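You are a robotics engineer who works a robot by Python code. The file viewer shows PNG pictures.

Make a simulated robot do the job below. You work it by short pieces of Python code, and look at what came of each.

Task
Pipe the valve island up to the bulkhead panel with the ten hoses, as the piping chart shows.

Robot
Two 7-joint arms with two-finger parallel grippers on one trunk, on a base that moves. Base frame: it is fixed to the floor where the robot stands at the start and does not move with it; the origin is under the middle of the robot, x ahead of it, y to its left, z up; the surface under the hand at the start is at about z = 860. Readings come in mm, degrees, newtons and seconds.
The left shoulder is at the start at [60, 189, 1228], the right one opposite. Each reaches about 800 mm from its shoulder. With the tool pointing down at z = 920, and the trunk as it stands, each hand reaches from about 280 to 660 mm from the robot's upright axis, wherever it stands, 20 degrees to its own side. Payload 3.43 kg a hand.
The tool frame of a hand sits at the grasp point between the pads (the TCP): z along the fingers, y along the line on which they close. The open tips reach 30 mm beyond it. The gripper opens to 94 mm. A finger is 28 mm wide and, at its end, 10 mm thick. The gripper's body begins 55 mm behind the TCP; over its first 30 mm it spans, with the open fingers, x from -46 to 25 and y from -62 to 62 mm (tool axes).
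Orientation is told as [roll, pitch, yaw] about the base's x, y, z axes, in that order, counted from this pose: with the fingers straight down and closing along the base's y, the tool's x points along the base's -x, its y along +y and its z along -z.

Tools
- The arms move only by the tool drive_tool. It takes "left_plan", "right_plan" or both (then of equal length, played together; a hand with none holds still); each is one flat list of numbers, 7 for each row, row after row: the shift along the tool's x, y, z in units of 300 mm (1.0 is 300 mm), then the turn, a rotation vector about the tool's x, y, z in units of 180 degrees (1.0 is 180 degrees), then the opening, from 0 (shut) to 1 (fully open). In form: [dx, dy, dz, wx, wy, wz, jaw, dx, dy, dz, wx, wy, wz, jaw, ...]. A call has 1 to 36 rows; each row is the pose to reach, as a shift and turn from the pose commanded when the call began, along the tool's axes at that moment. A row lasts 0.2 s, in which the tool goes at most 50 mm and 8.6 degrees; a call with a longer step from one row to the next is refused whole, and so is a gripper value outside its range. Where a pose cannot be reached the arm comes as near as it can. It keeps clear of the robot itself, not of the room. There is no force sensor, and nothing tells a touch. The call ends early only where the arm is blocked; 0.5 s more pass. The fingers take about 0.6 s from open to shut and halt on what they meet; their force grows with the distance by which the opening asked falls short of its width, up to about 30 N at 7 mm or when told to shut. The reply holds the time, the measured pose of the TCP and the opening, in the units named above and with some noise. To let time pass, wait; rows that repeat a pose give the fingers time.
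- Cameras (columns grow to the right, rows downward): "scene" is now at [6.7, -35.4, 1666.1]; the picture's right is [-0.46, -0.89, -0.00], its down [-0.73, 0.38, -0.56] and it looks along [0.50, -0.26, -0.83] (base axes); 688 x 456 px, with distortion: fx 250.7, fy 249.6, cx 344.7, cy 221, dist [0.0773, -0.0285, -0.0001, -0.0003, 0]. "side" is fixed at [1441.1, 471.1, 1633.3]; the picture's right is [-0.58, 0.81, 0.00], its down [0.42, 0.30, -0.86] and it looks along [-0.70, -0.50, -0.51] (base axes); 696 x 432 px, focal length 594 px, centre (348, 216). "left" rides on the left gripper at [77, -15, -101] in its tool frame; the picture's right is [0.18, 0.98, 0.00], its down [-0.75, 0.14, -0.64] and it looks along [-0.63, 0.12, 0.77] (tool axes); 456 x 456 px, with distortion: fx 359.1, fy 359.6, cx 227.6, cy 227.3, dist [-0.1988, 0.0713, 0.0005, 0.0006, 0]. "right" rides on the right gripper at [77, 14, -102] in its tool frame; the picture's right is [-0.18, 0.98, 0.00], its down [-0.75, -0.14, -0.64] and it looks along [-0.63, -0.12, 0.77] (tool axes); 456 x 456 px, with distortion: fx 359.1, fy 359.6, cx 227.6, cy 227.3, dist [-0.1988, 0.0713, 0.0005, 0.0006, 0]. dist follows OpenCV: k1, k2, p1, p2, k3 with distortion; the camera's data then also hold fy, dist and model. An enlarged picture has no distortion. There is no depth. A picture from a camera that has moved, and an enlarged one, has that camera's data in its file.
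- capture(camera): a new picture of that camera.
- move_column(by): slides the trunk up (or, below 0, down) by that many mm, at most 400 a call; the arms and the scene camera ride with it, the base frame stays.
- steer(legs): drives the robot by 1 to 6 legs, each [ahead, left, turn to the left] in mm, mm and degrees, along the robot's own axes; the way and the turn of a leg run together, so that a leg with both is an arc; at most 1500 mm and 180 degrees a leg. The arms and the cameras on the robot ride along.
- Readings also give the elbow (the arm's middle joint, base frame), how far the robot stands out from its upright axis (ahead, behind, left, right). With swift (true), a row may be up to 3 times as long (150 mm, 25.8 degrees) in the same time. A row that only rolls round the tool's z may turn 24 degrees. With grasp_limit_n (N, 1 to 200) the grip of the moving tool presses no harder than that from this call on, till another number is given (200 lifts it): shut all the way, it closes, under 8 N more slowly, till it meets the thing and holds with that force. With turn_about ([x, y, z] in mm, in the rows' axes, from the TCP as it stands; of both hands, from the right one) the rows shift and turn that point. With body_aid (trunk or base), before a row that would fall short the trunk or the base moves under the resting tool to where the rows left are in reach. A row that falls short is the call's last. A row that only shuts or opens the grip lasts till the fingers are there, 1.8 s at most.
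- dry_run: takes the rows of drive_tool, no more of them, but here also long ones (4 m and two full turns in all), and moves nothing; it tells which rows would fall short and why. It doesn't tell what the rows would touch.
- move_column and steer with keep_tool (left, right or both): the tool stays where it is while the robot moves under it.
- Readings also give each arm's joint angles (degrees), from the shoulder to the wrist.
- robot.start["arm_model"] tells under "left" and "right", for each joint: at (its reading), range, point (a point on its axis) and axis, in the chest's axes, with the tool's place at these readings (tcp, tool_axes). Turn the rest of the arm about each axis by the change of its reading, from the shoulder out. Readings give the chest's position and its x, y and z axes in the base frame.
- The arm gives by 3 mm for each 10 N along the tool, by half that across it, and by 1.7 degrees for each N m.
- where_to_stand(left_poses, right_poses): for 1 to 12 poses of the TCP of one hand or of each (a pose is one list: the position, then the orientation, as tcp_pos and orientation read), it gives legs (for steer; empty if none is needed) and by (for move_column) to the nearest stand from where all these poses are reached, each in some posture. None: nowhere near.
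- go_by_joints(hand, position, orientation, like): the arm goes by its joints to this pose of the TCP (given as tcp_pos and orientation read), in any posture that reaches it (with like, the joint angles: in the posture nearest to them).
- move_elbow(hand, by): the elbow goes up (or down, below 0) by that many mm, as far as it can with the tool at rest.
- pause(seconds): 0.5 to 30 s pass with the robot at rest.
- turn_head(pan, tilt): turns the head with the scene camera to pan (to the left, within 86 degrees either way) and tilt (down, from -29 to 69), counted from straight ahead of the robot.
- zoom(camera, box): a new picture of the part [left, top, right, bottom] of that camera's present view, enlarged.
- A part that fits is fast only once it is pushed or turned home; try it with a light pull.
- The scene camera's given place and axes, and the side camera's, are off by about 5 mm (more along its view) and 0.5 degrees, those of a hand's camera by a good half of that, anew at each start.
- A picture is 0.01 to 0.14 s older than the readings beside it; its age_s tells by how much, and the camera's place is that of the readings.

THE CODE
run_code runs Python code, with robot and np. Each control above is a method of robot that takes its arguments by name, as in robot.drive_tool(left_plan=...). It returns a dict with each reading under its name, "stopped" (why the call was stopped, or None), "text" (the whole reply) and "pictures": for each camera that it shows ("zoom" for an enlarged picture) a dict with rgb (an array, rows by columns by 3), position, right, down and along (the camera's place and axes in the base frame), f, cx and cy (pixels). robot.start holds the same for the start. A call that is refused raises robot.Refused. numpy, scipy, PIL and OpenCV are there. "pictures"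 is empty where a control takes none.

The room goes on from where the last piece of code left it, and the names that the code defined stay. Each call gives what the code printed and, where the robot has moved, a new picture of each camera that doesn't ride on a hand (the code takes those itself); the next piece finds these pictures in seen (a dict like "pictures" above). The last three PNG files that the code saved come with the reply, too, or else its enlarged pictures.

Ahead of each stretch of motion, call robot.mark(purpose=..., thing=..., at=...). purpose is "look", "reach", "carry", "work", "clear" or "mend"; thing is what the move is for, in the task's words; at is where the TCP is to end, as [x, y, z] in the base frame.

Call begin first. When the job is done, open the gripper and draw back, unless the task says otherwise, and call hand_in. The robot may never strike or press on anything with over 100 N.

Request:
begin()

```text
The code runs in /workdir/runs/start0.
clock: 0.0
left_tcp_pos: [333.9, 105.3, 1068.8]
left_orientation: [-0.1, 0.1, -0.1]
left_width: 94.2
left_joint angles: [-16.9, 5.6, 27.6, 119.7, 0.0, 27.0, 16.9]
left_elbow: [186.8, 150.5, 1497.8]
right_tcp_pos: [322.8, -434.3, 1023.9]
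right_orientation: [0.1, 0.1, -0.1]
right_width: 94.1
right_joint angles: [43.0, 18.0, 34.2, 98.8, 0.0, 29.0, -43.0]
right_elbow: [202.9, -323.6, 1449.5]
trunk travel left (down, up): [-800.0, 190.0]
robot x, y, heading: [1.1, 3.3, -0.3]
stands out: [385.0, 230.0, 270.0, 495.0]
chest position: [0.8, -0.7, 1227.0]
chest axes: [[1.0, 0.0, -0.001], [0.0, 1.0, 0.001], [0.001, -0.001, 1.0]]
head pan, tilt: [-27.5, 55.8]
at 0 s; pictures: scene, side
```

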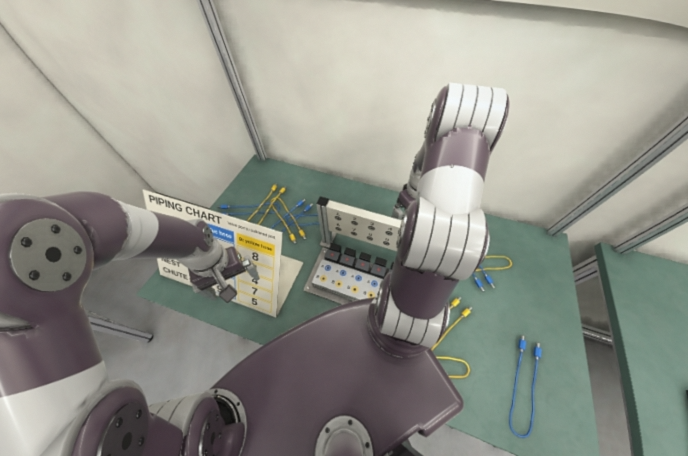

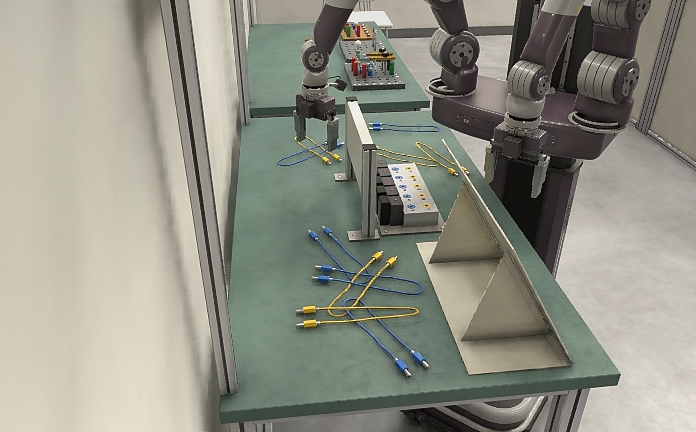

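```python
from PIL import Image
import cv2, json
print(robot.start.keys())
print(robot.start['text'])
print(robot.start['arm_model'])
def save(p,name,scale=1):
    im=Image.fromarray(p['rgb'])
    if scale!=1: im=im.resize((int(im.width*scale),int(im.height*scale)),Image.LANCZOS)
    im.save(name)
r=robot.zoom(camera='scene',box=[130,170,310,330]); print(r['text']); save(r['pictures']['zoom'],'a.png')
r=robot.zoom(camera='scene',box=[290,185,420,315]); save(r['pictures']['zoom'],'b.png')
r=robot.zoom(camera='side',box=[320,90,480,250]); save(r['pictures']['zoom'],'c.png')
print({k:v for k,v in r['pictures']['zoom'].items() if k!='rgb'})
```

```text
dict_keys(['stopped', 'text', 'clock', 'left_tcp_pos', 'left_orientation', 'left_width', 'left_joint angles', 'left_elbow', 'right_tcp_pos', 'right_orientation', 'right_width', 'right_joint angles', 'right_elbow', 'trunk travel left (down, up)', 'robot x, y, heading', 'stands out', 'chest position', 'chest axes', 'head pan, tilt', 'pictures', 'arm_model'])
clock: 0.0
left_tcp_pos: [333.9, 105.3, 1068.8]
left_orientation: [-0.1, 0.1, -0.1]
left_width: 94.2
left_joint angles: [-16.9, 5.6, 27.6, 119.7, 0.0, 27.0, 16.9]
left_elbow: [186.8, 150.5, 1497.8]
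right_tcp_pos: [322.8, -434.3, 1023.9]
right_orientation: [0.1, 0.1, -0.1]
right_width: 94.1
right_joint angles: [43.0, 18.0, 34.2, 98.8, 0.0, 29.0, -43.0]
right_elbow: [202.9, -323.6, 1449.5]
trunk travel left (down, up): [-800.0, 190.0]
robot x, y, heading: [1.1, 3.3, -0.3]
stands out: [385.0, 230.0, 270.0, 495.0]
chest position: [0.8, -0.7, 1227.0]
chest axes: [[1.0, 0.0, -0.001], [0.0, 1.0, 0.001], [0.001, -0.001, 1.0]]
head pan, tilt: [-27.5, 55.8]
{'left': {'at': [-16.95, 5.62, 27.62, 119.72, 0.01, 27.03, 16.93], 'range': [[-129.0, 129.0], [-18.0, 155.0], [-26.0, 95.0], [2.0, 147.0], [-164.0, 164.0], [-115.0, 55.0], [-172.0, 172.0]], 'point': [[58.8, 189.9, -99.7], [58.7, 190.0, 0.3], [73.4, 185.6, 158.3], [184.3, 151.9, 272.2], [251.6, 131.4, 211.0], [331.7, 106.9, 47.2], [331.8, 106.8, -22.8]], 'axis': [[-0.001, 0.001, 1.0], [0.2915, 0.9566, -0.0006], [0.2915, 0.9566, -0.0006], [0.2915, 0.9566, -0.0006], [-0.4357, 0.1333, 0.8902], [0.2913, 0.9566, -0.0007], [-0.0011, 0.001, 1.0]], 'slides': [False, False, False, False, False, False, False], 'tcp': [331.9, 106.6, -157.8], 'tool_axes': [[-1.0, 0.0001, -0.0011], [0.0001, 1.0, -0.001], [0.0011, -0.001, -1.0]]}, 'right': {'at': [42.97, 17.99, 34.21, 98.78, -0.01, 29.03, -42.97], 'range': [[-129.0, 129.0], [-18.0, 155.0], [-26.0, 95.0], [2.0, 147.0], [-164.0, 164.0], [-115.0, 55.0], [-172.0, 172.0]], 'point': [[58.8, -187.8, -99.4], [58.7, -187.7, 0.6], [94.5, -220.9, 151.7], [201.7, -320.9, 221.8], [254.7, -370.2, 163.1], [320.2, -431.2, 2.4], [320.2, -431.3, -67.6]], 'axis': [[0.001, -0.001, -1.0], [0.6816, 0.7317, 0.0], [0.6816, 0.7317, 0.0], [0.6816, 0.7317, 0.0], [0.3559, -0.3316, -0.8737], [0.6816, 0.7317, 0.0], [0.001, -0.0009, -1.0]], 'slides': [False, False, False, False, False, False, False], 'tcp': [320.4, -431.4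, -202.6], 'tool_axes': [[-1.0, 0.0, -0.001], [0.0, 1.0, -0.0009], [0.001, -0.0009, -1.0]]}}
2.85 times; it has an f, cx and cy of its own
{'position': array([1441.1,  471.1, 1633.3]), 'right': array([-0.5845,  0.8114,  0.    ]), 'down': array([ 0.4157,  0.2995, -0.8588]), 'along': array([-0.6968, -0.502 , -0.5123]), 'f': 1602.3, 'cx': 207.6, 'cy': 340.2, 'age_s': 0.033}
at 0 s; pictures: a.png, b.png, c.png
```

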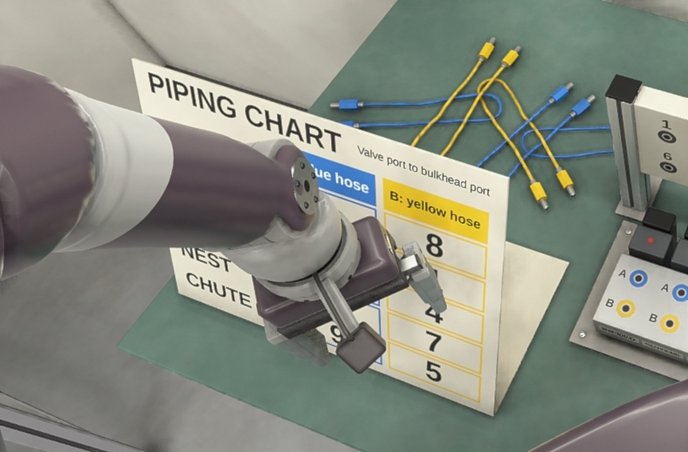

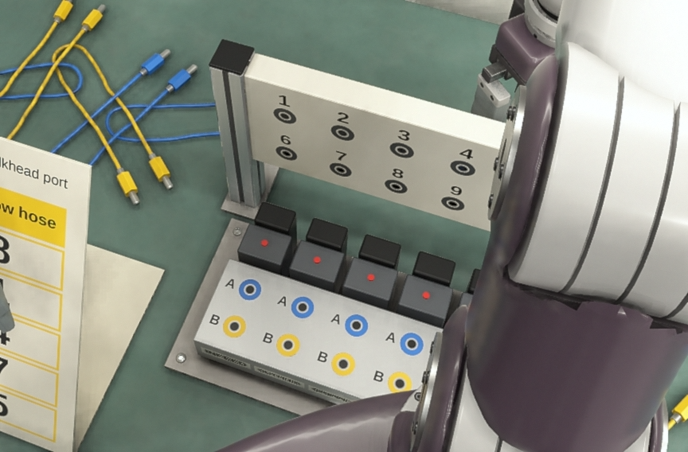

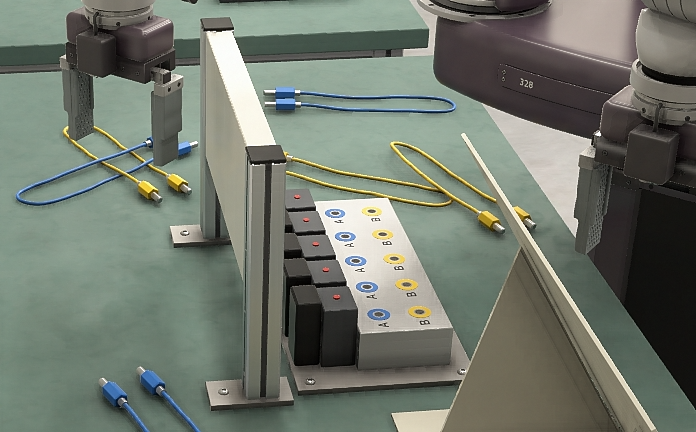

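```python
r=robot.capture(camera='left'); save(r['pictures']['left'],'a.png',1.5); print({k:v for k,v in r['pictures']['left'].items() if k!='rgb'})
r=robot.capture(camera='right'); save(r['pictures']['right'],'b.png',1.5); print({k:v for k,v in r['pictures']['right'].items() if k!='rgb'})
r=robot.zoom(camera='side',box=[270,210,450,390]); save(r['pictures']['zoom'],'c.png')
print({k:v for k,v in robot.start['pictures']['scene'].items() if k!='rgb'})
```

```text
{'position': array([ 257.8,   90.8, 1170.4]), 'right': array([-1.839e-01,  9.829e-01,  7.000e-04]), 'down': array([0.7548, 0.1408, 0.6406]), 'along': array([ 0.6296,  0.1184, -0.7678]), 'f': 359.1, 'cx': 227.6, 'cy': 227.3, 'fy': 359.6, 'dist': array([-0.1988,  0.0713,  0.0005,  0.0006,  0.    ]), 'model': 'radial', 'age_s': 0.027}
{'position': array([ 245.6, -418.5, 1124.2]), 'right': array([0.1857, 0.9826, 0.0018]), 'down': array([ 0.7548, -0.1439,  0.64  ]), 'along': array([ 0.6292, -0.1175, -0.7684]), 'f': 359.1, 'cx': 227.6, 'cy': 227.3, 'fy': 359.6, 'dist': array([-0.1988,  0.0713,  0.0005,  0.0006,  0.    ]), 'model': 'radial', 'age_s': 0.043}
{'position': array([   6.7,  -35.4, 1666.1]), 'right': array([-4.615e-01, -8.871e-01, -4.000e-04]), 'down': array([-0.7343,  0.3823, -0.5609]), 'along': array([ 0.4977, -0.2586, -0.8279]), 'f': 250.7, 'cx': 344.7, 'cy': 221.0, 'fy': 249.6, 'dist': array([ 0.0773, -0.0285, -0.0001, -0.0003,  0.    ]), 'model': 'radial', 'age_s': 0.04}
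at 0 s; pictures: a.png, b.png, c.png
```

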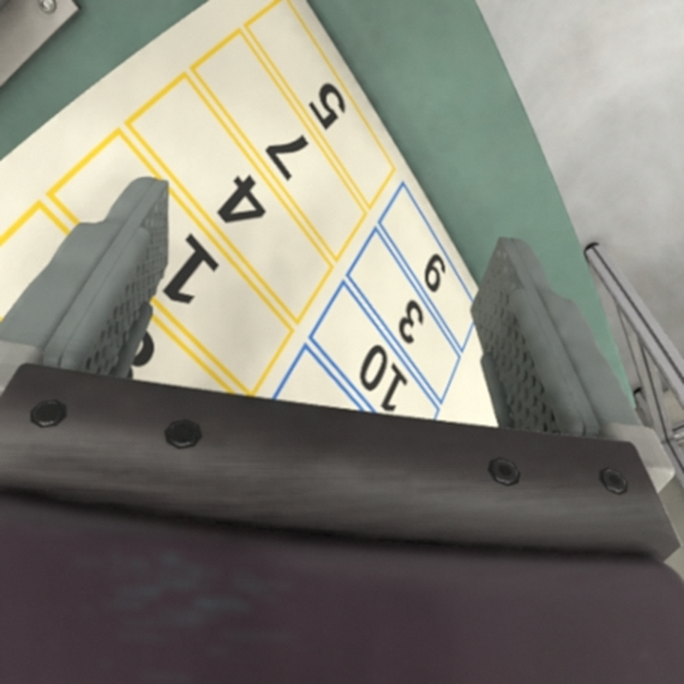

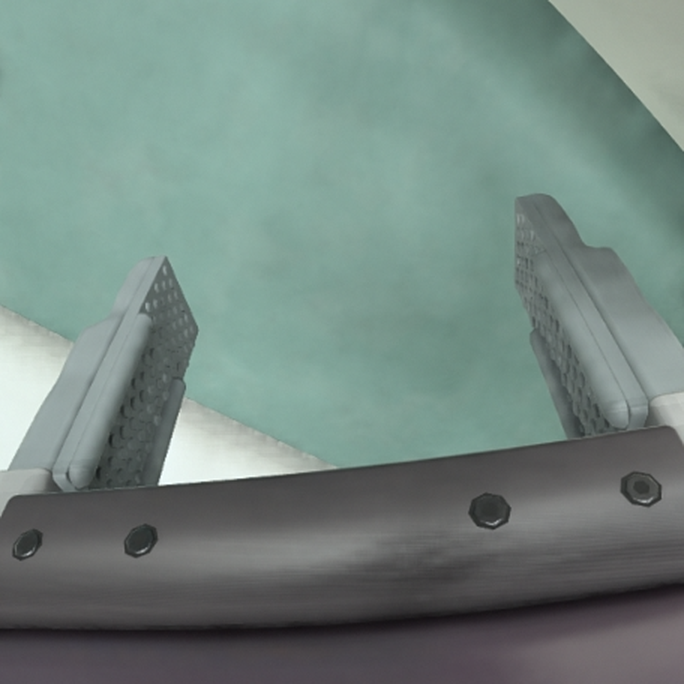

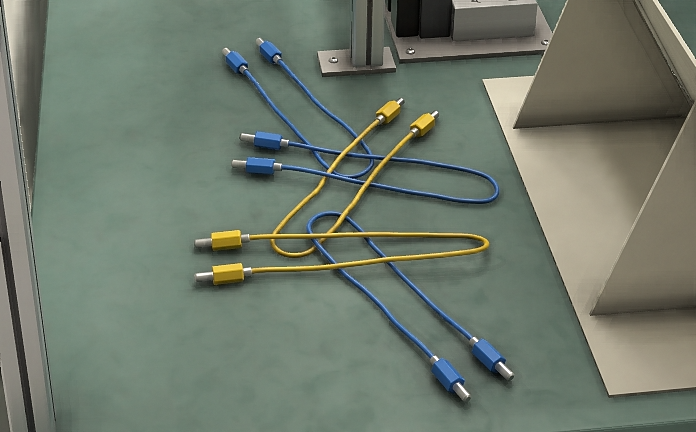

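```python
from scipy.spatial.transform import Rotation as Rot
def Kof(p):
    return np.array([[p['f'],0,p['cx']],[0,p.get('fy',p['f']),p['cy']],[0,0,1.]])
def Rof(p):
    R=np.array([p['right'],p['down'],p['along']],float)
    u,s,vt=np.linalg.svd(R); return u@vt
def proj(p,X):
    X=np.atleast_2d(np.asarray(X,float))
    c=(X-p['position'])@Rof(p).T
    x=c[:,0]/c[:,2]; y=c[:,1]/c[:,2]
    d=p.get('dist',None)
    if d is not None:
        k1,k2,p1,p2,k3=d; r2=x*x+y*y
        rad=1+k1*r2+k2*r2*r2+k3*r2**3
        x,y=x*rad+2*p1*x*y+p2*(r2+2*x*x), y*rad+p1*(r2+2*y*y)+2*p2*x*y
    return np.stack([p['f']*x+p['cx'],p.get('fy',p['f'])*y+p['cy']],1)
def ray(p,uv):
    uv=np.asarray(uv,float).reshape(1,1,2)
    d=p.get('dist',None)
    if d is None: d=np.zeros(5)
    n=cv2.undistortPointsIter(uv,Kof(p),np.asarray(d,float),None,None,(cv2.TERM_CRITERIA_COUNT|cv2.TERM_CRITERIA_EPS,100,1e-9)).ravel()
    v=Rof(p).T@np.array([n[0],n[1],1]); return v/np.linalg.norm(v)
def onz(p,uv,z):
    v=ray(p,uv); t=(z-p['position'][2])/v[2]; return p['position']+t*v
def tri(obs):
    A=np.zeros((3,3)); b=np.zeros(3)
    for p,uv in obs:
        v=ray(p,uv); M=np.eye(3)-np.outer(v,v); A+=M; b+=M@p['position']
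    X=np.linalg.solve(A,b)
    res=[np.linalg.norm(np.cross(X-p['position'],ray(p,uv))) for p,uv in obs]
    return X,np.round(res,1)
def topmap(p,z,x0,x1,y0,y1,s=1.0):
    # picture: up = +x, left = +y
    xs=np.arange(x1,x0,-1/s); ys=np.arange(y1,y0,-1/s)
    Y,X=np.meshgrid(ys,xs)
    P=np.stack([X.ravel(),Y.ravel(),np.full(X.size,z)],1)
    uv=proj(p,P).astype(np.float32)
    im=cv2.remap(p['rgb'],uv[:,0].reshape(X.shape),uv[:,1].reshape(X.shape),cv2.INTER_CUBIC)
    im=np.ascontiguousarray(im)
    for x in range(int(np.ceil(x0/100)*100),int(x1),100):
        v=int((x1-x)*s); cv2.line(im,(0,v),(12,v),(255,0,0),1); cv2.putText(im,str(x),(14,v+4),0,0.4,(255,0,0),1)
        for y in range(int(np.ceil(y0/100)*100),int(y1),100):
            u=int((y1-y)*s); cv2.drawMarker(im,(u,v),(255,0,0),cv2.MARKER_CROSS,5,1)
    for y in range(int(np.ceil(y0/100)*100),int(y1),100):
        u=int((y1-y)*s); cv2.line(im,(u,0),(u,12),(255,0,0),1); cv2.putText(im,str(y),(u-12,24),0,0.4,(255,0,0),1)
    return im
S0=robot.start['pictures']['scene']; D0=robot.start['pictures']['side']
Image.fromarray(topmap(S0,860,-500,900,-1100,600,0.7)).save('a.png')
Image.fromarray(topmap(D0,860,-500,900,-1100,600,0.7)).save('b.png')
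```

```text
at 0 s; pictures: a.png, b.png
```

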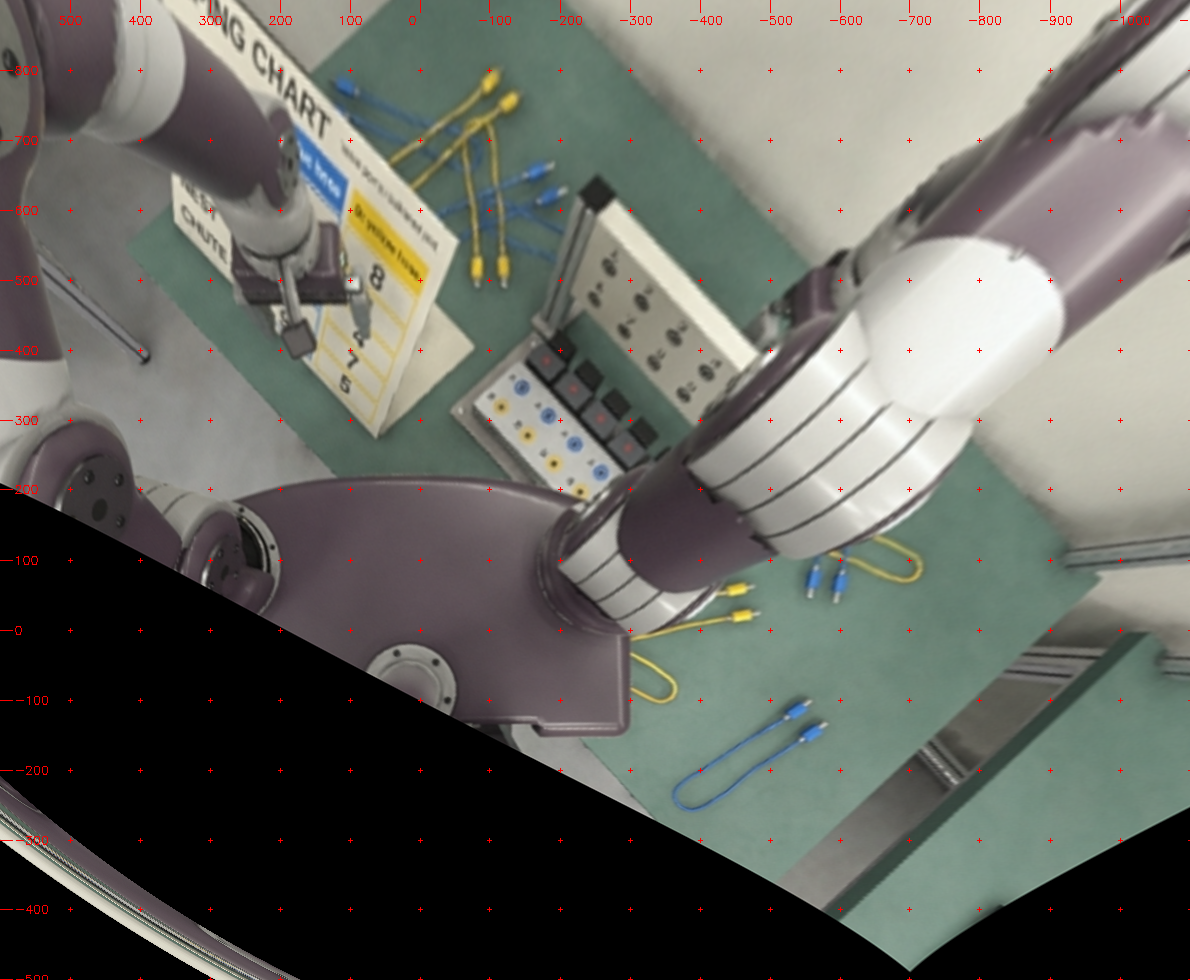

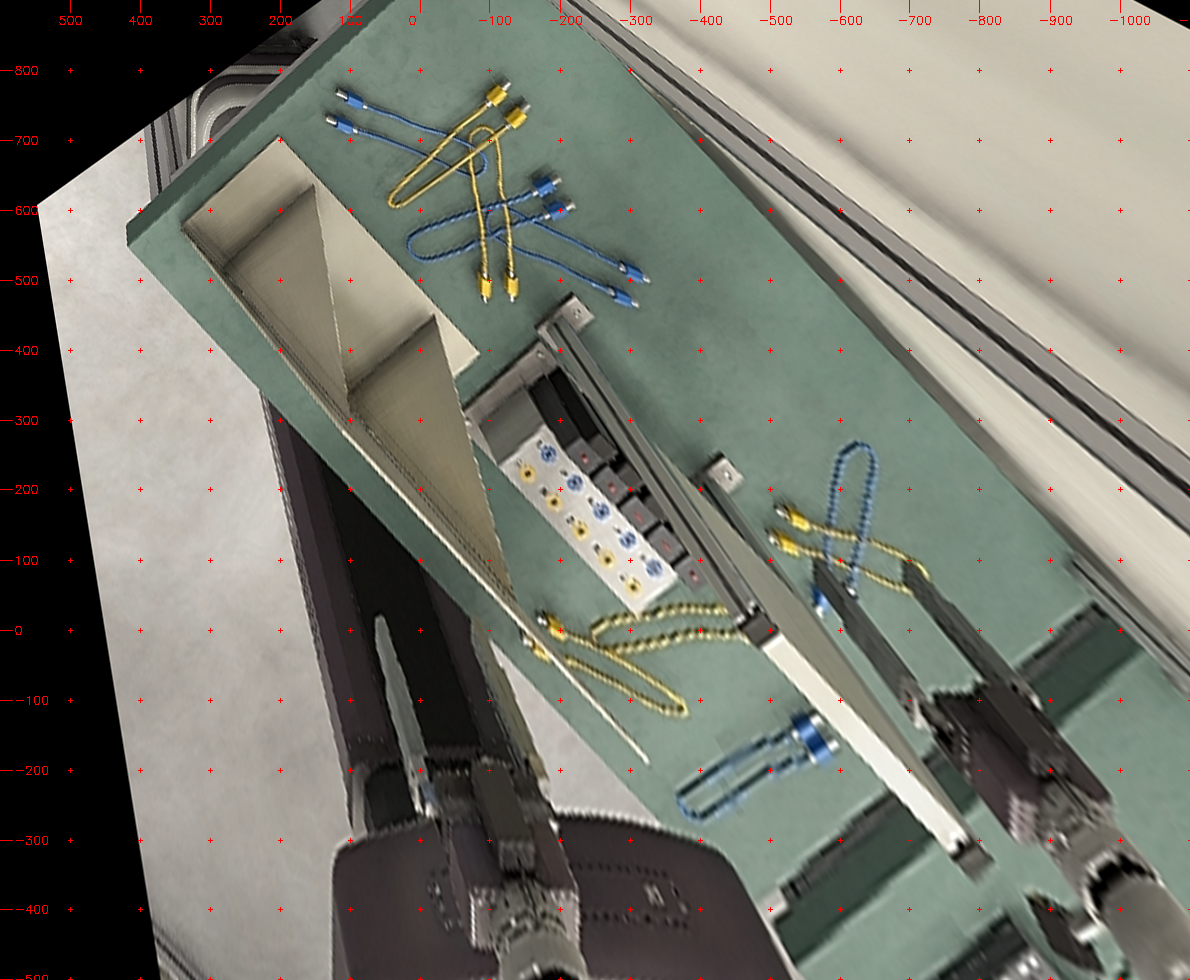

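```python
def zoom(cam,box,name=None):
    r=robot.zoom(camera=cam,box=[int(b) for b in box]); p=r['pictures']['zoom']
    if name: save(p,name)
    return p
Z1=zoom('scene',[295,190,409,266],'a.png')
Z2=zoom('scene',[295,240,409,316],'b.png')
Z3=zoom('side',[340,160,456,245],'c.png')
for Z in (Z1,Z2,Z3): print(Z['f'],Z['cx'],Z['cy'],Z['position'],Z['along'],Z['rgb'].shape)
```

```text
1487.8 300.9 184.3 [   6.7  -35.4 1666.1] [ 0.4977 -0.2586 -0.8279] (452, 688, 3)
1502.8 300.5 -113.8 [   6.7  -35.4 1666.1] [ 0.4977 -0.2586 -0.8279] (452, 688, 3)
3016.1 93.9 284.6 [1441.1  471.1 1633.3] [-0.6968 -0.502  -0.5123] (432, 696, 3)
at 0 s; pictures: a.png, b.png, c.png
```

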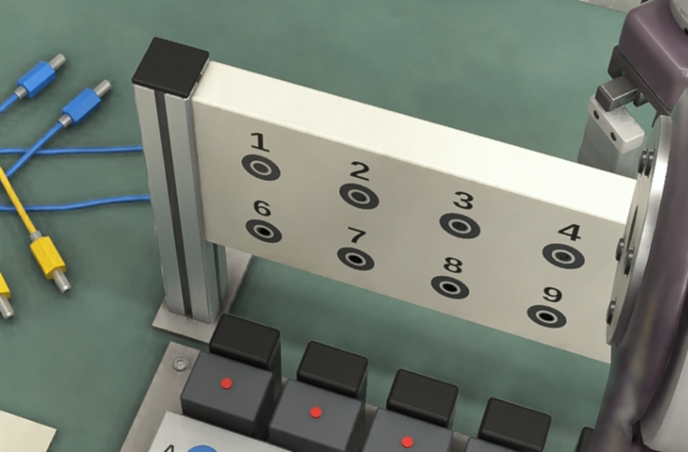

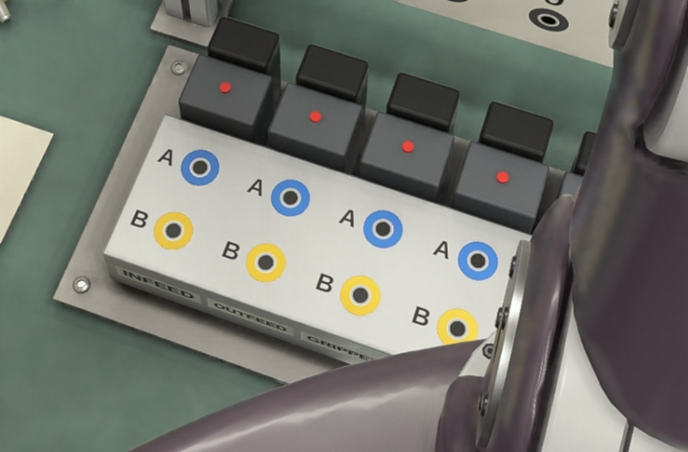

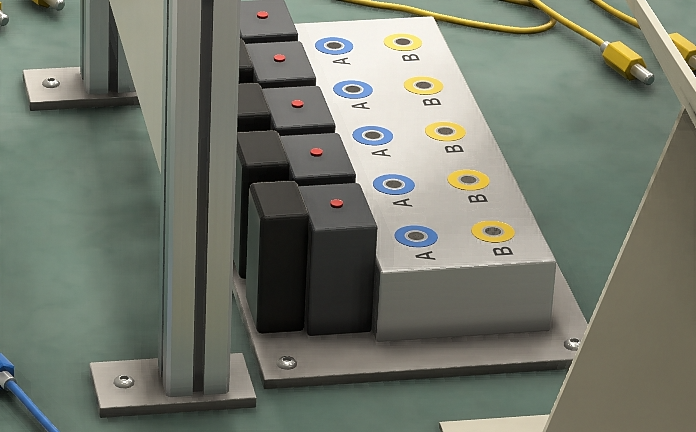

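```python
Z4=zoom('side',[380,280,696,432],'a.png')
Z5=zoom('side',[340,320,456,392],'b.png')
Z6=zoom('side',[470,120,586,210],'c.png')
```

```text
at 0 s; pictures: a.png, b.png, c.png
```

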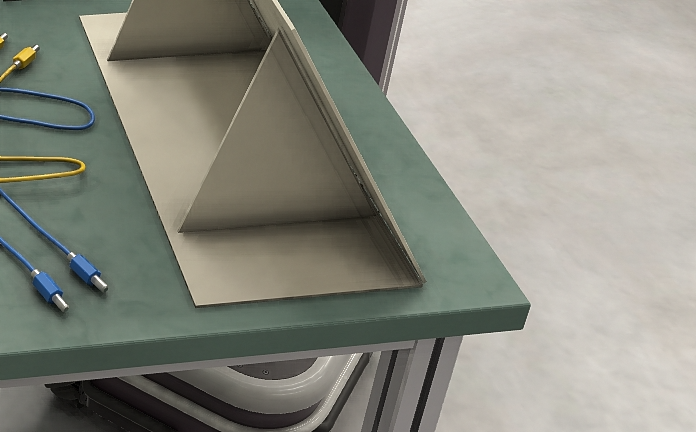

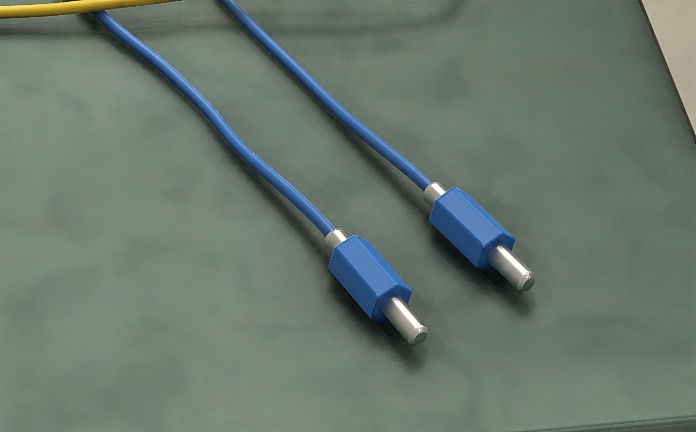

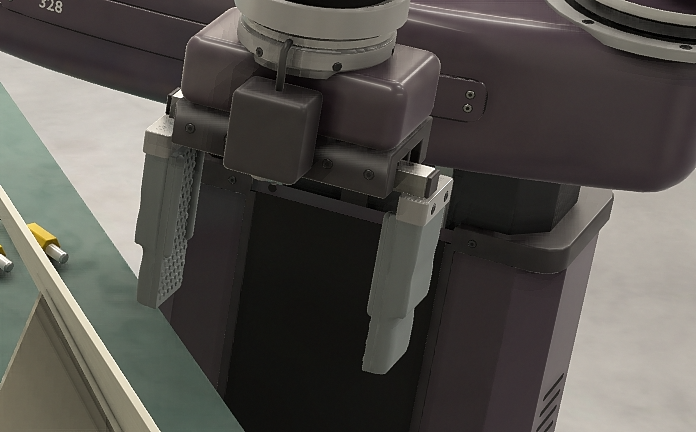

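```python
sA=[(199,167),(290,198),(382.5,229),(477,261)]; sB=[(173,230.5),(265,262),(360,295.5),(457,328)]
dA=[(416,236),(394,184),(372.5,135),(352.5,89),(334,46)]; dB=[(493,231.5),(468,179.5),(445,131),(423,85),(403,42)]
for i in range(4):
    print('A',i,*tri([(Z2,sA[i]),(Z3,dA[i])])); print('B',i,*tri([(Z2,sB[i]),(Z3,dB[i])]))
print('screw',*tri([(Z2,(178,68)),(Z3,(287,361))]),*tri([(Z2,(82,285)),(Z3,(573,343))]))
print('led',*tri([(Z2,(225,88)),(Z3,(336,203))]))
Z7=zoom('side',[320,90,436,180],'a.png')
Z8=zoom('side',[290,285,406,357],'b.png')
Z9=zoom('scene',[230,170,344,246],'c.png')
```

```text
A 0 [ 325.74131708 -139.75910918  907.3554787 ] [0.9 0.9]
B 0 [ 299.62406335 -112.13672812  907.04117068] [0.8 0.8]
A 1 [ 287.17891188 -175.25254917  907.29434927] [0.8 0.8]
B 1 [ 261.7465909  -147.53578927  907.41385287] [0.9 0.9]
A 2 [ 249.18408665 -210.70087201  907.42956675] [0.9 0.9]
B 2 [ 223.30309899 -182.95800087  907.24397078] [0.9 0.9]
A 3 [ 211.19166106 -245.96141532  907.45970916] [1. 1.]
B 3 [ 185.58733098 -218.36453508  907.58826551] [0.7 0.7]
screw [ 404.85233522 -161.17133911  868.49902588] [1.1 1.1] [309.58539295 -59.43726693 867.63072421] [1.1 1.1]
led [ 352.3738303  -169.38837985  927.88916529] [1.1 1.1]
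at 0 s; pictures: a.png, b.png, c.png
```

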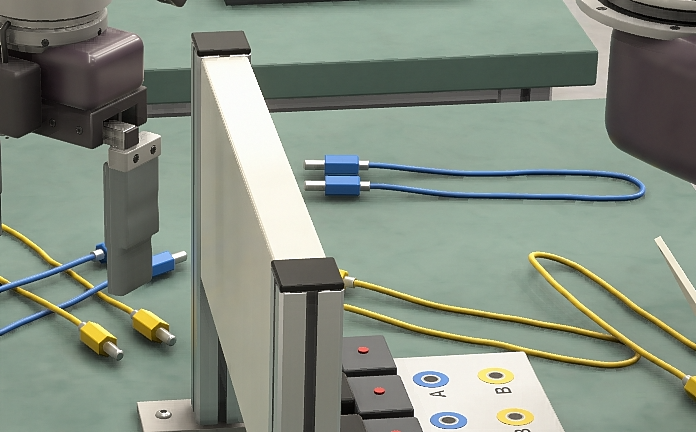

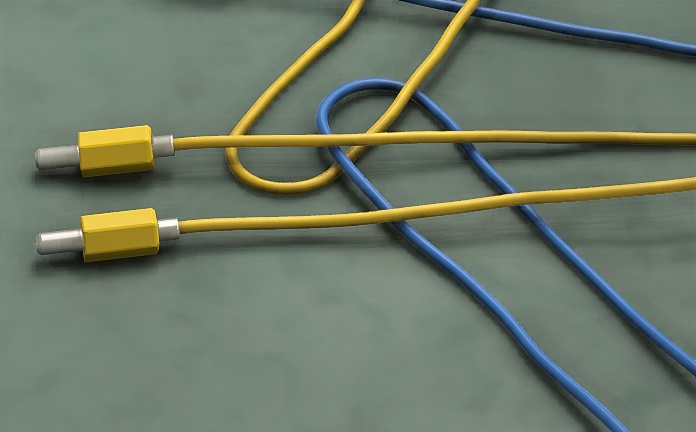

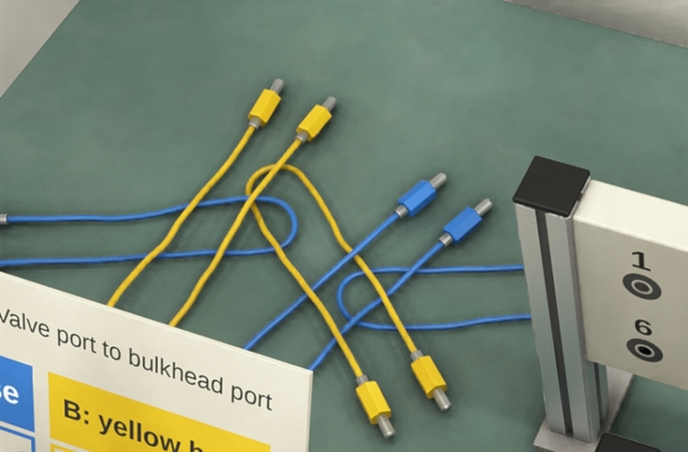

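```python
np.set_printoptions(precision=1,suppress=True,linewidth=160)
TH=np.radians(-47.2)
RT=Rot.from_euler('z',TH).as_matrix()  # columns: n,u,z
def T(X): return np.asarray(X,float)@RT
def B(t): return np.asarray(t,float)@RT.T
for nm,a,b in [('cap back-left',(157,38),(274,262)),]:
    pass
# cap corners: Z1: front-left(132,80) front-right(188,94) back-right(210,52) back-left(157,38); Z7: near side is left of the post
caps={'FL':((132,80),(343,285)),'BL':((157,38),(279,288)),'FR':((188,94),(335,257)),'BR':((210,52),(273,260))}
for k,(a,b) in caps.items():
    X,res=tri([(Z1,a),(Z7,b)]); print(k,T(X),res)
for i in range(4):
    print('A',i,T(tri([(Z2,sA[i]),(Z3,dA[i])])[0]),T(tri([(Z2,sB[i]),(Z3,dB[i])])[0]))
# yellow plugs
for a,b in [((277,81),(36,243)),((331,99),(36,158)),((255,125),(180,228)),((303,140),(175,145))]:
    X,res=tri([(Z9,a),(Z8,b)]); print('plug',T(X),res)
def onplane(p,uv,P0,nrm):
    v=ray(p,uv); t=np.dot(P0-p['position'],nrm)/np.dot(v,nrm); return p['position']+t*v
bk={1:(261,167),2:(358.5,196),3:(460,225.5),4:(563,256),6:(263,231),7:(355,258),8:(450,287),9:(546,316)}
for n0 in (405,410,415):
    print(n0,[ (k,T(onplane(Z1,uv,B([n0,0,0]),RT[:,0]))[1:]) for k,uv in bk.items()])
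print('chart', T(onz(S0,(275,317),862)), T(onz(S0,(303,263),862)), T(onz(D0,(415,243),862)),T(onz(D0,(468,373),862)),T(onz(D0,(573,363),862)))
print('chart top', [ (T(x[0]),x[1]) for x in [tri([(S0,(281,231)),(D0,(442,139))])]])
print('table',T(onz(D0,(620,374),861)),T(onz(D0,(220,412),861)),T(onz(D0,(243,118),861)),T(onz(S0,(567,235),861)),T(onz(S0,(139,292),861)))
```

```text
FL [ 425.3  209.5 1095.2] [0.6 0.6]
BL [ 454.4  208.5 1094.8] [0.8 0.8]
FR [ 424.8  180.2 1096.5] [0. 0.]
BR [ 453.4  179.9 1096.2] [0.4 0.4]
A 0 [323.9 144.  907.4] [285.9 143.7 907. ]
A 1 [323.7  91.6 907.3] [286.1  91.8 907.4]
A 2 [323.9  39.7 907.4] [286.   39.5 907.2]
A 3 [324.  -12.2 907.5] [286.3 -12.2 907.6]
plug [624.5 502.4 869. ] [1.8 1.8]
plug [622.8 458.7 867.7] [1.4 1.4]
plug [580.1 497.8 868.1] [0.7 0.7]
plug [578.3 458.5 869.7] [0.5 0.5]
405 [(1, array([ 135.5, 1083.5])), (2, array([  86.5, 1083.3])), (3, array([  36.9, 1083.8])), (4, array([ -12.2, 1083.7])), (6, array([ 135.8, 1026.3])), (7, array([  86.5, 1027.2])), (8, array([  36.8, 1027.1])), (9, array([ -12.1, 1027.3]))]
410 [(1, array([ 137.6, 1075.7])), (2, array([  87.9, 1075.6])), (3, array([  37.6, 1076. ])), (4, array([ -12.1, 1076. ])), (6, array([ 137.9, 1017.7])), (7, array([  87.9, 1018.7])), (8, array([  37.6, 1018.6])), (9, array([ -12. , 1018.8]))]
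415 [(1, array([ 139.6, 1067.9])), (2, array([  89.3, 1067.8])), (3, array([  38.4, 1068.2])), (4, array([ -12. , 1068.2])), (6, array([ 139.9, 1009.2])), (7, array([  89.3, 1010.2])), (8, array([  38.3, 1010.1])), (9, array([ -11.9, 1010.3]))]
chart [139.1 244.8 862. ] [328.4 241.4 862. ] [333.7 236.9 862. ] [331.8 654.6 862. ] [137.9 654.1 862. ]
chart top [(array([ 291.9,  244.4, 1127.7]), array([0.7, 0.7]))]
table [ 67.2 688.6 861. ] [759.3 687.8 861. ] [ 758.8 -619.3  861. ] [ 755.8 -608.   861. ] [ 70.6 682.9 861. ]
at 0 s; pictures: none, as the robot has not moved
```

```python
ZL1=zoom('left',[0,90,170,260],'a.png')
ZL2=zoom('left',[290,140,450,300],'b.png')
ZR=zoom('side',[270,75,386,165],'c.png')
print(ZL1['f'],ZL1['rgb'].shape)
```

```text
835.0 (456, 456, 3)
at 0 s; pictures: a.png, b.png, c.png
```

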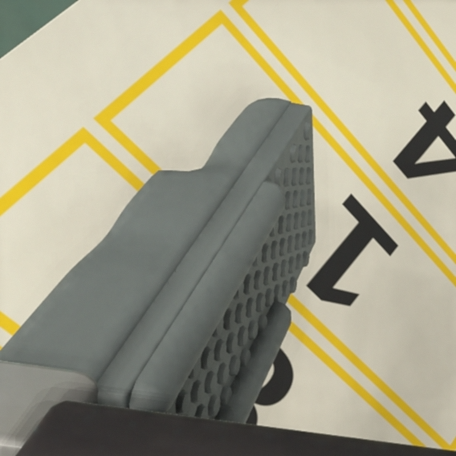

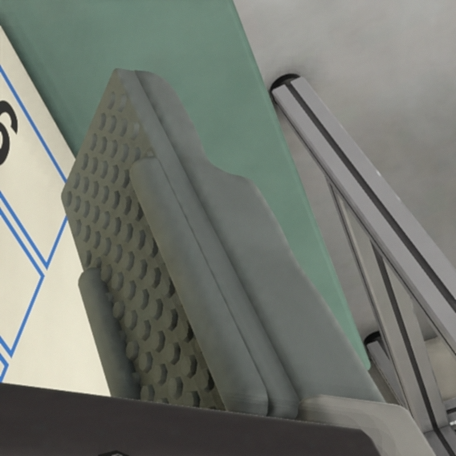

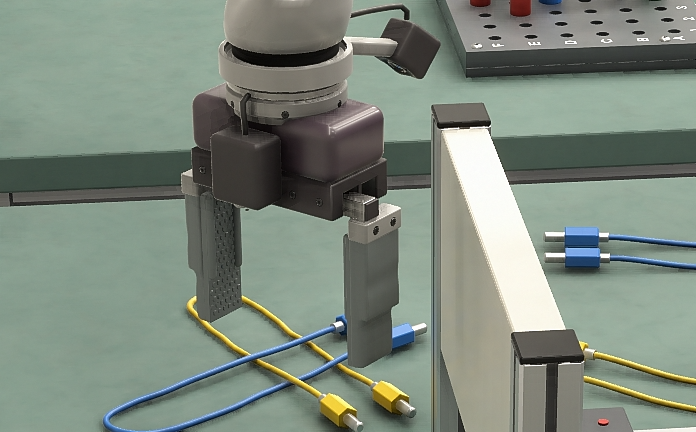

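```python
R0=np.diag([-1.,1,-1])
def Rtool(o): return Rot.from_euler('xyz',o,degrees=True).as_matrix()@R0
def oriof(R): return Rot.from_matrix(R@R0).as_euler('xyz',degrees=True)
st=robot.start
pl=np.array(st['left_tcp_pos']); Rl=Rtool(st['left_orientation'])
r=robot.zoom(camera='left',box=[0,90,170,260]); print(r.keys()); print(r['text'])
def tool_pt(Z,uv,y):
    X=onplane(Z,uv,pl+Rl@np.array([0,y,0]),Rl[:,1]); return Rl.T@(X-pl)
for uv in [(311,106),(314,243),(281,185),(289,308)]: print(tool_pt(ZL1,uv,-47))
for uv in [(114,70),(62,195),(131,163),(82,272)]: print(tool_pt(ZL2,uv,47))
print(Rl.T@(ZL1['position']-pl), Rl.T@(ZL2['position']-pl))
r=robot.capture(camera='left'); print(r.keys()); print(r['text'])
```

```text
dict_keys(['stopped', 'text', '2.33 times; it has an f, cx and cy of its own', 'pictures'])
2.33 times; it has an f, cx and cy of its own
[ 17.6 -47.   22. ]
[ -6.9 -47.   21.5]
[ 13.1 -47.    5. ]
[ -9.1 -47.    5.6]
[ 8.3 47.  40.6]
[-19.  47.  40.]
[ 2.7 47.  19.9]
[-20.3  47.   18.9]
[  76.3  -14.8 -101.4] [  76.3  -14.8 -101.4]
dict_keys(['stopped', 'text', 'taken', 'pictures'])
taken
at 0 s; pictures: 020_zoom.png
```

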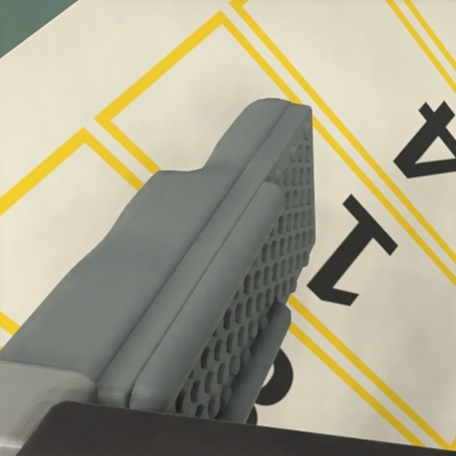

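```python
import time
from scipy.optimize import least_squares
AM=robot.start['arm_model']
def rod(ax,a):
    K=np.array([[0,-ax[2],ax[1]],[ax[2],0,-ax[0]],[-ax[1],ax[0],0]]); return np.eye(3)+np.sin(a)*K+(1-np.cos(a))*K@K
ARM={}
for h in ('left','right'):
    m=AM[h]; ax=np.array(m['axis']); ax/=np.linalg.norm(ax,axis=1)[:,None]
    ARM[h]=dict(at=np.array(m['at']),rng=np.array(m['range']),pt=np.array(m['point']),ax=ax,tcp=np.array(m['tcp']),R=np.array(m['tool_axes']).T)
def fk(h,q,full=False):
    m=ARM[h]; R=np.eye(3); t=np.zeros(3); pts=[];axs=[]
    for i in range(7):
        pts.append(R@m['pt'][i]+t); axs.append(R@m['ax'][i])
        Ri=rod(m['ax'][i],np.radians(q[i]-m['at'][i])); ti=m['pt'][i]-Ri@m['pt'][i]
        t=R@ti+t; R=R@Ri
    if full: return R@m['tcp']+t,R@m['R'],np.array(pts),np.array(axs)
    return R@m['tcp']+t,R@m['R']
def ik(h,p,R,q0,it=60,w=0.0):
    m=ARM[h]; q=np.array(q0,float); lo=m['rng'][:,0]+1; hi=m['rng'][:,1]-1; mid=(lo+hi)/2; sp=(hi-lo)/2
    for k in range(it):
        pp,RR,pts,axs=fk(h,q,True)
        e=np.r_[(p-pp)/200,Rot.from_matrix(R@RR.T).as_rotvec()]
        J=np.vstack([np.cross(axs,pp-pts).T/200,axs.T])
        Ji=J.T@np.linalg.inv(J@J.T+1e-3*np.eye(6))
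        dq=Ji@e
        if k<it-8:
            x=(q-mid)/sp; g=-0.15*x**3
            dq+= (np.eye(7)-Ji@J)@g
        n=np.abs(dq).max()
        if n>0.4: dq*=0.4/n
        q=np.clip(q+np.degrees(dq),lo,hi)
    pp,RR=fk(h,q)
    err=np.linalg.norm(p-pp)+200*np.linalg.norm(Rot.from_matrix(R@RR.T).as_rotvec())
    return q,err
def margin(h,q):
    r=ARM[h]['rng']; return np.min(np.minimum(q-r[:,0],r[:,1]-q))
def iks(h,p,R):
    out=[]; s=1 if h=='left' else -1
    sh=ARM[h]['pt'][1]; w=p-135*R[:,2]; a=np.degrees(np.arctan2(w[1]-sh[1],w[0]-sh[0]))*s
    for j5,j6 in [(0,30),(0,-50),(100,-50),(-100,-50),(70,40),(-70,40)]:
      for j7 in (-110,0,110):
        q,e=ik(h,p,R,[a,35,35,85,j5,j6,j7],40)
        if e<2 and not any(np.abs(q[4:]-o[4:]).max()<25 for o in out): out.append(q)
    return out
# tool rotation from plug direction d and the side s (unit, normal to d) to which the hand leans; th = angle of the tool from that side
def toolR(d,s,th,opt=1):
    d=np.asarray(d,float); d/=np.linalg.norm(d); s=np.asarray(s,float); s=s-d*(s@d); s/=np.linalg.norm(s)
    t=np.radians(th); z=np.sin(t)*d-np.cos(t)*s; x=np.cos(t)*d+np.sin(t)*s
    if opt==2: x=-x
    return np.stack([x,np.cross(z,x),z],1)
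def hd(a): return np.array([np.cos(np.radians(a)),np.sin(np.radians(a)),0])
UP=np.array([0,0,1.])
def test(h,stand,P,R):
    p=np.array(P,float)-25*R[:,2]-np.array(stand,float)
    return [(np.round(q).astype(int).tolist(),int(margin(h,q))) for q in iks(h,p,R)]
stand=(-170,-100,1227)
for nm,P,a in [('Ya',(125,-120,868),110),('Yb',(370,-275,868),-36),('Ba',(318,-470,868),-10),('Yc',(497,-243,868),112),('Bb',(458,-330,868),-140)]:
    print(nm,test('right',stand,P,toolR(hd(a),UP,45)))
for nm,P,a in [('A4',(324,-64,925),180),('B4',(286,-64,925),180),('B2',(286,40,925),180),('B2r',(286,40,925),-135),('B2r',(286,40,925),-90)]:
    print(nm,test('right',stand,P,toolR(-UP,hd(a),45)))
for nm,P in [('10',(408,-64,990)),('3',(408,40,1050)),('7',(408,92,990))]:
    print(nm,test('right',stand,P,toolR(hd(0),UP,45)))
```

```text
Ya [([-3, 46, 45, 92, 76, 44, -4], 10), ([-3, 29, 75, 69, -114, -48, -170], 1), ([-3, 64, 11, 115, -97, -43, 166], 6)]
Yb [([-17, 38, 68, 53, -105, 36, -28], 19), ([-17, 38, 69, 52, 75, -36, 151], 20)]
Ba [([30, 30, 75, 64, 155, 35, 7], 8), ([30, 27, 82, 57, -27, -32, -171], 1)]
Yc []
Bb []
A4 [([-39, 28, 62, 71, 57, -32, -22], 32), ([-39, 17, 87, 48, -107, 28, 140], 8)]
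B4 [([-44, 26, 61, 80, 55, -37, -15], 34), ([-44, 13, 87, 57, -111, 32, 149], 8)]
B2 [([-54, 38, 52, 65, 83, -35, -37], 42), ([-54, 30, 74, 42, -85, 35, 129], 19)]
B2r [([-37, 34, 51, 80, -11, -30, 4], 43)]
B2r [([-23, 39, 59, 48, 76, 42, -131], 12), ([-23, 49, 34, 71, -95, -41, 38], 60)]
10 [([-32, 25, 61, 56, -96, 22, -59], 32), ([-32, 31, 48, 68, 73, -23, 132], 39), ([-32, 44, 21, 88, -120, 26, -34], 29), ([-32, 19, 80, 35, 103, -23, 100], 14)]
3 [([-43, 42, 25, 67, -73, 30, -77], 25), ([-43, 46, 16, 73, 104, -30, 107], 42)]
7 [([-47, 59, 18, 55, -70, 33, -77], 21), ([-47, 61, 14, 59, 109, -33, 104], 40)]
at 0 s; pictures: none, as the robot has not moved
```

```python
GEO={}
for h in ('left','right'):
    p0,Rz0,pts,axs=fk(h,np.zeros(7),True)
    GEO[h]=dict(p0=p0,R0=Rz0,pts=pts,axs=axs)
    print(h,p0,'\n',np.round(Rz0,2).tolist(),'\n',pts,'\n',np.round(axs,2).tolist())
```

```text
left [ 58.  190.7 793.3] 
 [[1.0, 0.0, -0.0], [-0.0, 1.0, 0.0], [0.0, -0.0, 1.0]] 
 [[ 58.8 189.9 -99.7]
 [ 58.7 190.    0.3]
 [ 58.5 190.1 159. ]
 [ 93.1 190.3 317.8]
 [ 58.3 190.4 404.3]
 [ 58.2 190.6 588.3]
 [ 58.1 190.7 658.3]] 
 [[-0.0, 0.0, 1.0], [-0.0, 1.0, -0.0], [-0.0, 1.0, -0.0], [-0.0, 1.0, -0.0], [0.0, -0.0, -1.0], [-0.0, 1.0, -0.0], [0.0, -0.0, -1.0]]
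right [  57.8 -186.9  793.6] 
 [[1.0, -0.0, -0.0], [0.0, 1.0, 0.0], [0.0, -0.0, 1.0]] 
 [[  58.8 -187.8  -99.4]
 [  58.7 -187.7    0.6]
 [  58.5 -187.4  159.4]
 [  93.1 -187.4  318.2]
 [  58.3 -187.3  404.6]
 [  58.  -187.1  588.6]
 [  58.  -187.1  658.6]] 
 [[0.0, -0.0, -1.0], [-0.0, 1.0, -0.0], [-0.0, 1.0, -0.0], [-0.0, 1.0, -0.0], [-0.0, 0.0, 1.0], [-0.0, 1.0, -0.0], [-0.0, 0.0, 1.0]]
at 0 s; pictures: none, as the robot has not moved
```

```python
def Rz(a): a=np.radians(a); c,s=np.cos(a),np.sin(a); return np.array([[c,-s,0],[s,c,0],[0,0,1.]])
def Ry(a): a=np.radians(a); c,s=np.cos(a),np.sin(a); return np.array([[c,0,s],[0,1,0],[-s,0,c]])
L1=158.7; L2=np.hypot(34.8,158.8); a2=np.degrees(np.arctan2(34.8,158.8)); L3=np.hypot(34.8,270.4); a3=-np.degrees(np.arctan2(34.8,270.4))
RNG=ARM['left']['rng']
PH=np.arange(60,235,2.0)
def wrap(a): return (a+180)%360-180
def allik(h,p,R):
    # p,R in chest frame; returns array (2,len(PH),7) and margin
    s=1 if h=='left' else -1
    w=p-205*R[:,2]-np.array([58.7,189*s,0]); az=np.degrees(np.arctan2(w[1],w[0])); r=np.hypot(w[0],w[1]); z=w[2]
    er=r-L3*np.sin(np.radians(PH+a3)); ez=z-L3*np.cos(np.radians(PH+a3))
    c=(er**2+ez**2-L1**2-L2**2)/(2*L1*L2); ok=np.abs(c)<=1
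    g=np.degrees(np.arccos(np.clip(c,-1,1)))
    q2=np.degrees(np.arctan2(er,ez)-np.arctan2(L2*np.sin(np.radians(g)),L1+L2*np.cos(np.radians(g))))
    q3=g-a2; q4=PH-q2-q3
    M=Rz(-az)@R; cp=np.cos(np.radians(PH)); sp=np.sin(np.radians(PH))
    Q=np.stack([cp[:,None]*M[0]-sp[:,None]*M[2],np.tile(M[1],(len(PH),1)),sp[:,None]*M[0]+cp[:,None]*M[2]],1)
    b=np.degrees(np.arccos(np.clip(Q[:,2,2],-1,1))); a=np.degrees(np.arctan2(Q[:,1,2],Q[:,0,2])); cc=np.degrees(np.arctan2(Q[:,2,1],-Q[:,2,0]))
    q1=np.full(len(PH),s*az)
    S=np.stack([np.stack([q1,q2,q3,q4,wrap(-s*a),b,wrap(-s*cc)],1),np.stack([q1,q2,q3,q4,wrap(-s*(a+180)),-b,wrap(-s*(cc+180))],1)])
    mg=np.minimum(S-RNG[:,0],RNG[:,1]-S).min(2); mg[:,~ok]=-99
    mg=np.minimum(mg,(g*1.0)[None,:]-3)
    return S,mg
def best(h,p,R):
    S,mg=allik(h,p,R); out=[]
    for b in range(2):
        i=np.argmax(mg[b]); out.append((int(mg[b,i]),np.round(S[b,i]).astype(int).tolist()))
    return out
print(best('left',np.array(AM['left']['tcp']),R0),best('right',np.array(AM['right']['tcp']),R0))
def bt(h,stand,P,R):
    Rs=Rz(stand[3]) if len(stand)>3 else np.eye(3)
    return best(h,Rs.T@(np.array(P,float)-25*R[:,2]-np.array(stand[:3],float)),Rs.T@R)
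picksR=[('Ya',(125,-120,868),110),('Yb',(370,-275,868),-36),('Ba',(318,-470,868),-10),('Yc',(497,-243,868),112),('Bb',(458,-330,868),-140)]
poses=[(nm,P,toolR(hd(a),UP,45)) for nm,P,a in picksR]+[(nm,P,toolR(-UP,hd(a),45)) for nm,P,a in [('A4',(324,-64,925),180),('B4',(286,-64,925),180),('B2',(286,40,925),180)]]+[(nm,P,toolR(hd(0),UP,45)) for nm,P in [('10',(408,-64,990)),('3',(408,40,1050)),('7',(408,92,990))]]
res=[]
for n in (-200,-150,-100,-50,0):
  for u in (-150,-100,-50,0,50,100,150):
    for z in (1150,1227,1300,1380):
        m=[max(b[0] for b in bt('right',(n,u,z),P,R)) for nm,P,R in poses]
        res.append((np.sort(m)[:3].sum(),n,u,z,m))
res.sort(key=lambda x:-x[0])
for x in res[:12]: print(x)
```

```text
[(24, [-17, 9, 22, 123, 0, 26, 17]), (-16, [-17, -33, 85, 79, -180, -48, -163])] [(28, [43, 26, 19, 109, 0, 26, -43]), (-16, [43, -18, 108, 32, -180, -58, 137])]
(np.int64(42), 0, -100, 1227, [33, 20, 17, 21, 6, 40, 38, 49, 19, 36, 42])
(np.int64(40), 0, -100, 1300, [43, 21, 18, 21, 6, 45, 45, 50, 16, 33, 36])
(np.int64(40), 0, -50, 1227, [34, 19, 13, 17, 10, 36, 33, 44, 18, 30, 33])
(np.int64(38), -50, -50, 1150, [20, 13, 15, 18, 10, 28, 25, 38, 25, 31, 41])
(np.int64(38), 0, -50, 1300, [43, 21, 15, 14, 10, 42, 41, 50, 14, 25, 27])
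(np.int64(38), 0, 0, 1227, [34, 13, 12, 14, 13, 31, 29, 39, 15, 22, 26])
(np.int64(36), 0, 0, 1150, [24, 9, 15, 14, 13, 18, 16, 28, 18, 25, 30])
(np.int64(35), 0, -50, 1150, [24, 12, 13, 17, 10, 23, 21, 36, 20, 28, 39])
(np.int64(34), -50, -100, 1150, [20, 14, 12, 20, 8, 34, 30, 42, 28, 36, 46])
(np.int64(34), 0, -150, 1227, [32, 16, 15, 25, 3, 47, 45, 48, 26, 44, 50])
(np.int64(30), 0, -100, 1150, [24, 12, 11, 21, 7, 30, 27, 43, 22, 34, 43])
(np.int64(29), 0, 50, 1150, [24, 7, 18, 11, 16, 14, 11, 21, 12, 17, 22])
at 0 s; pictures: none, as the robot has not moved
```

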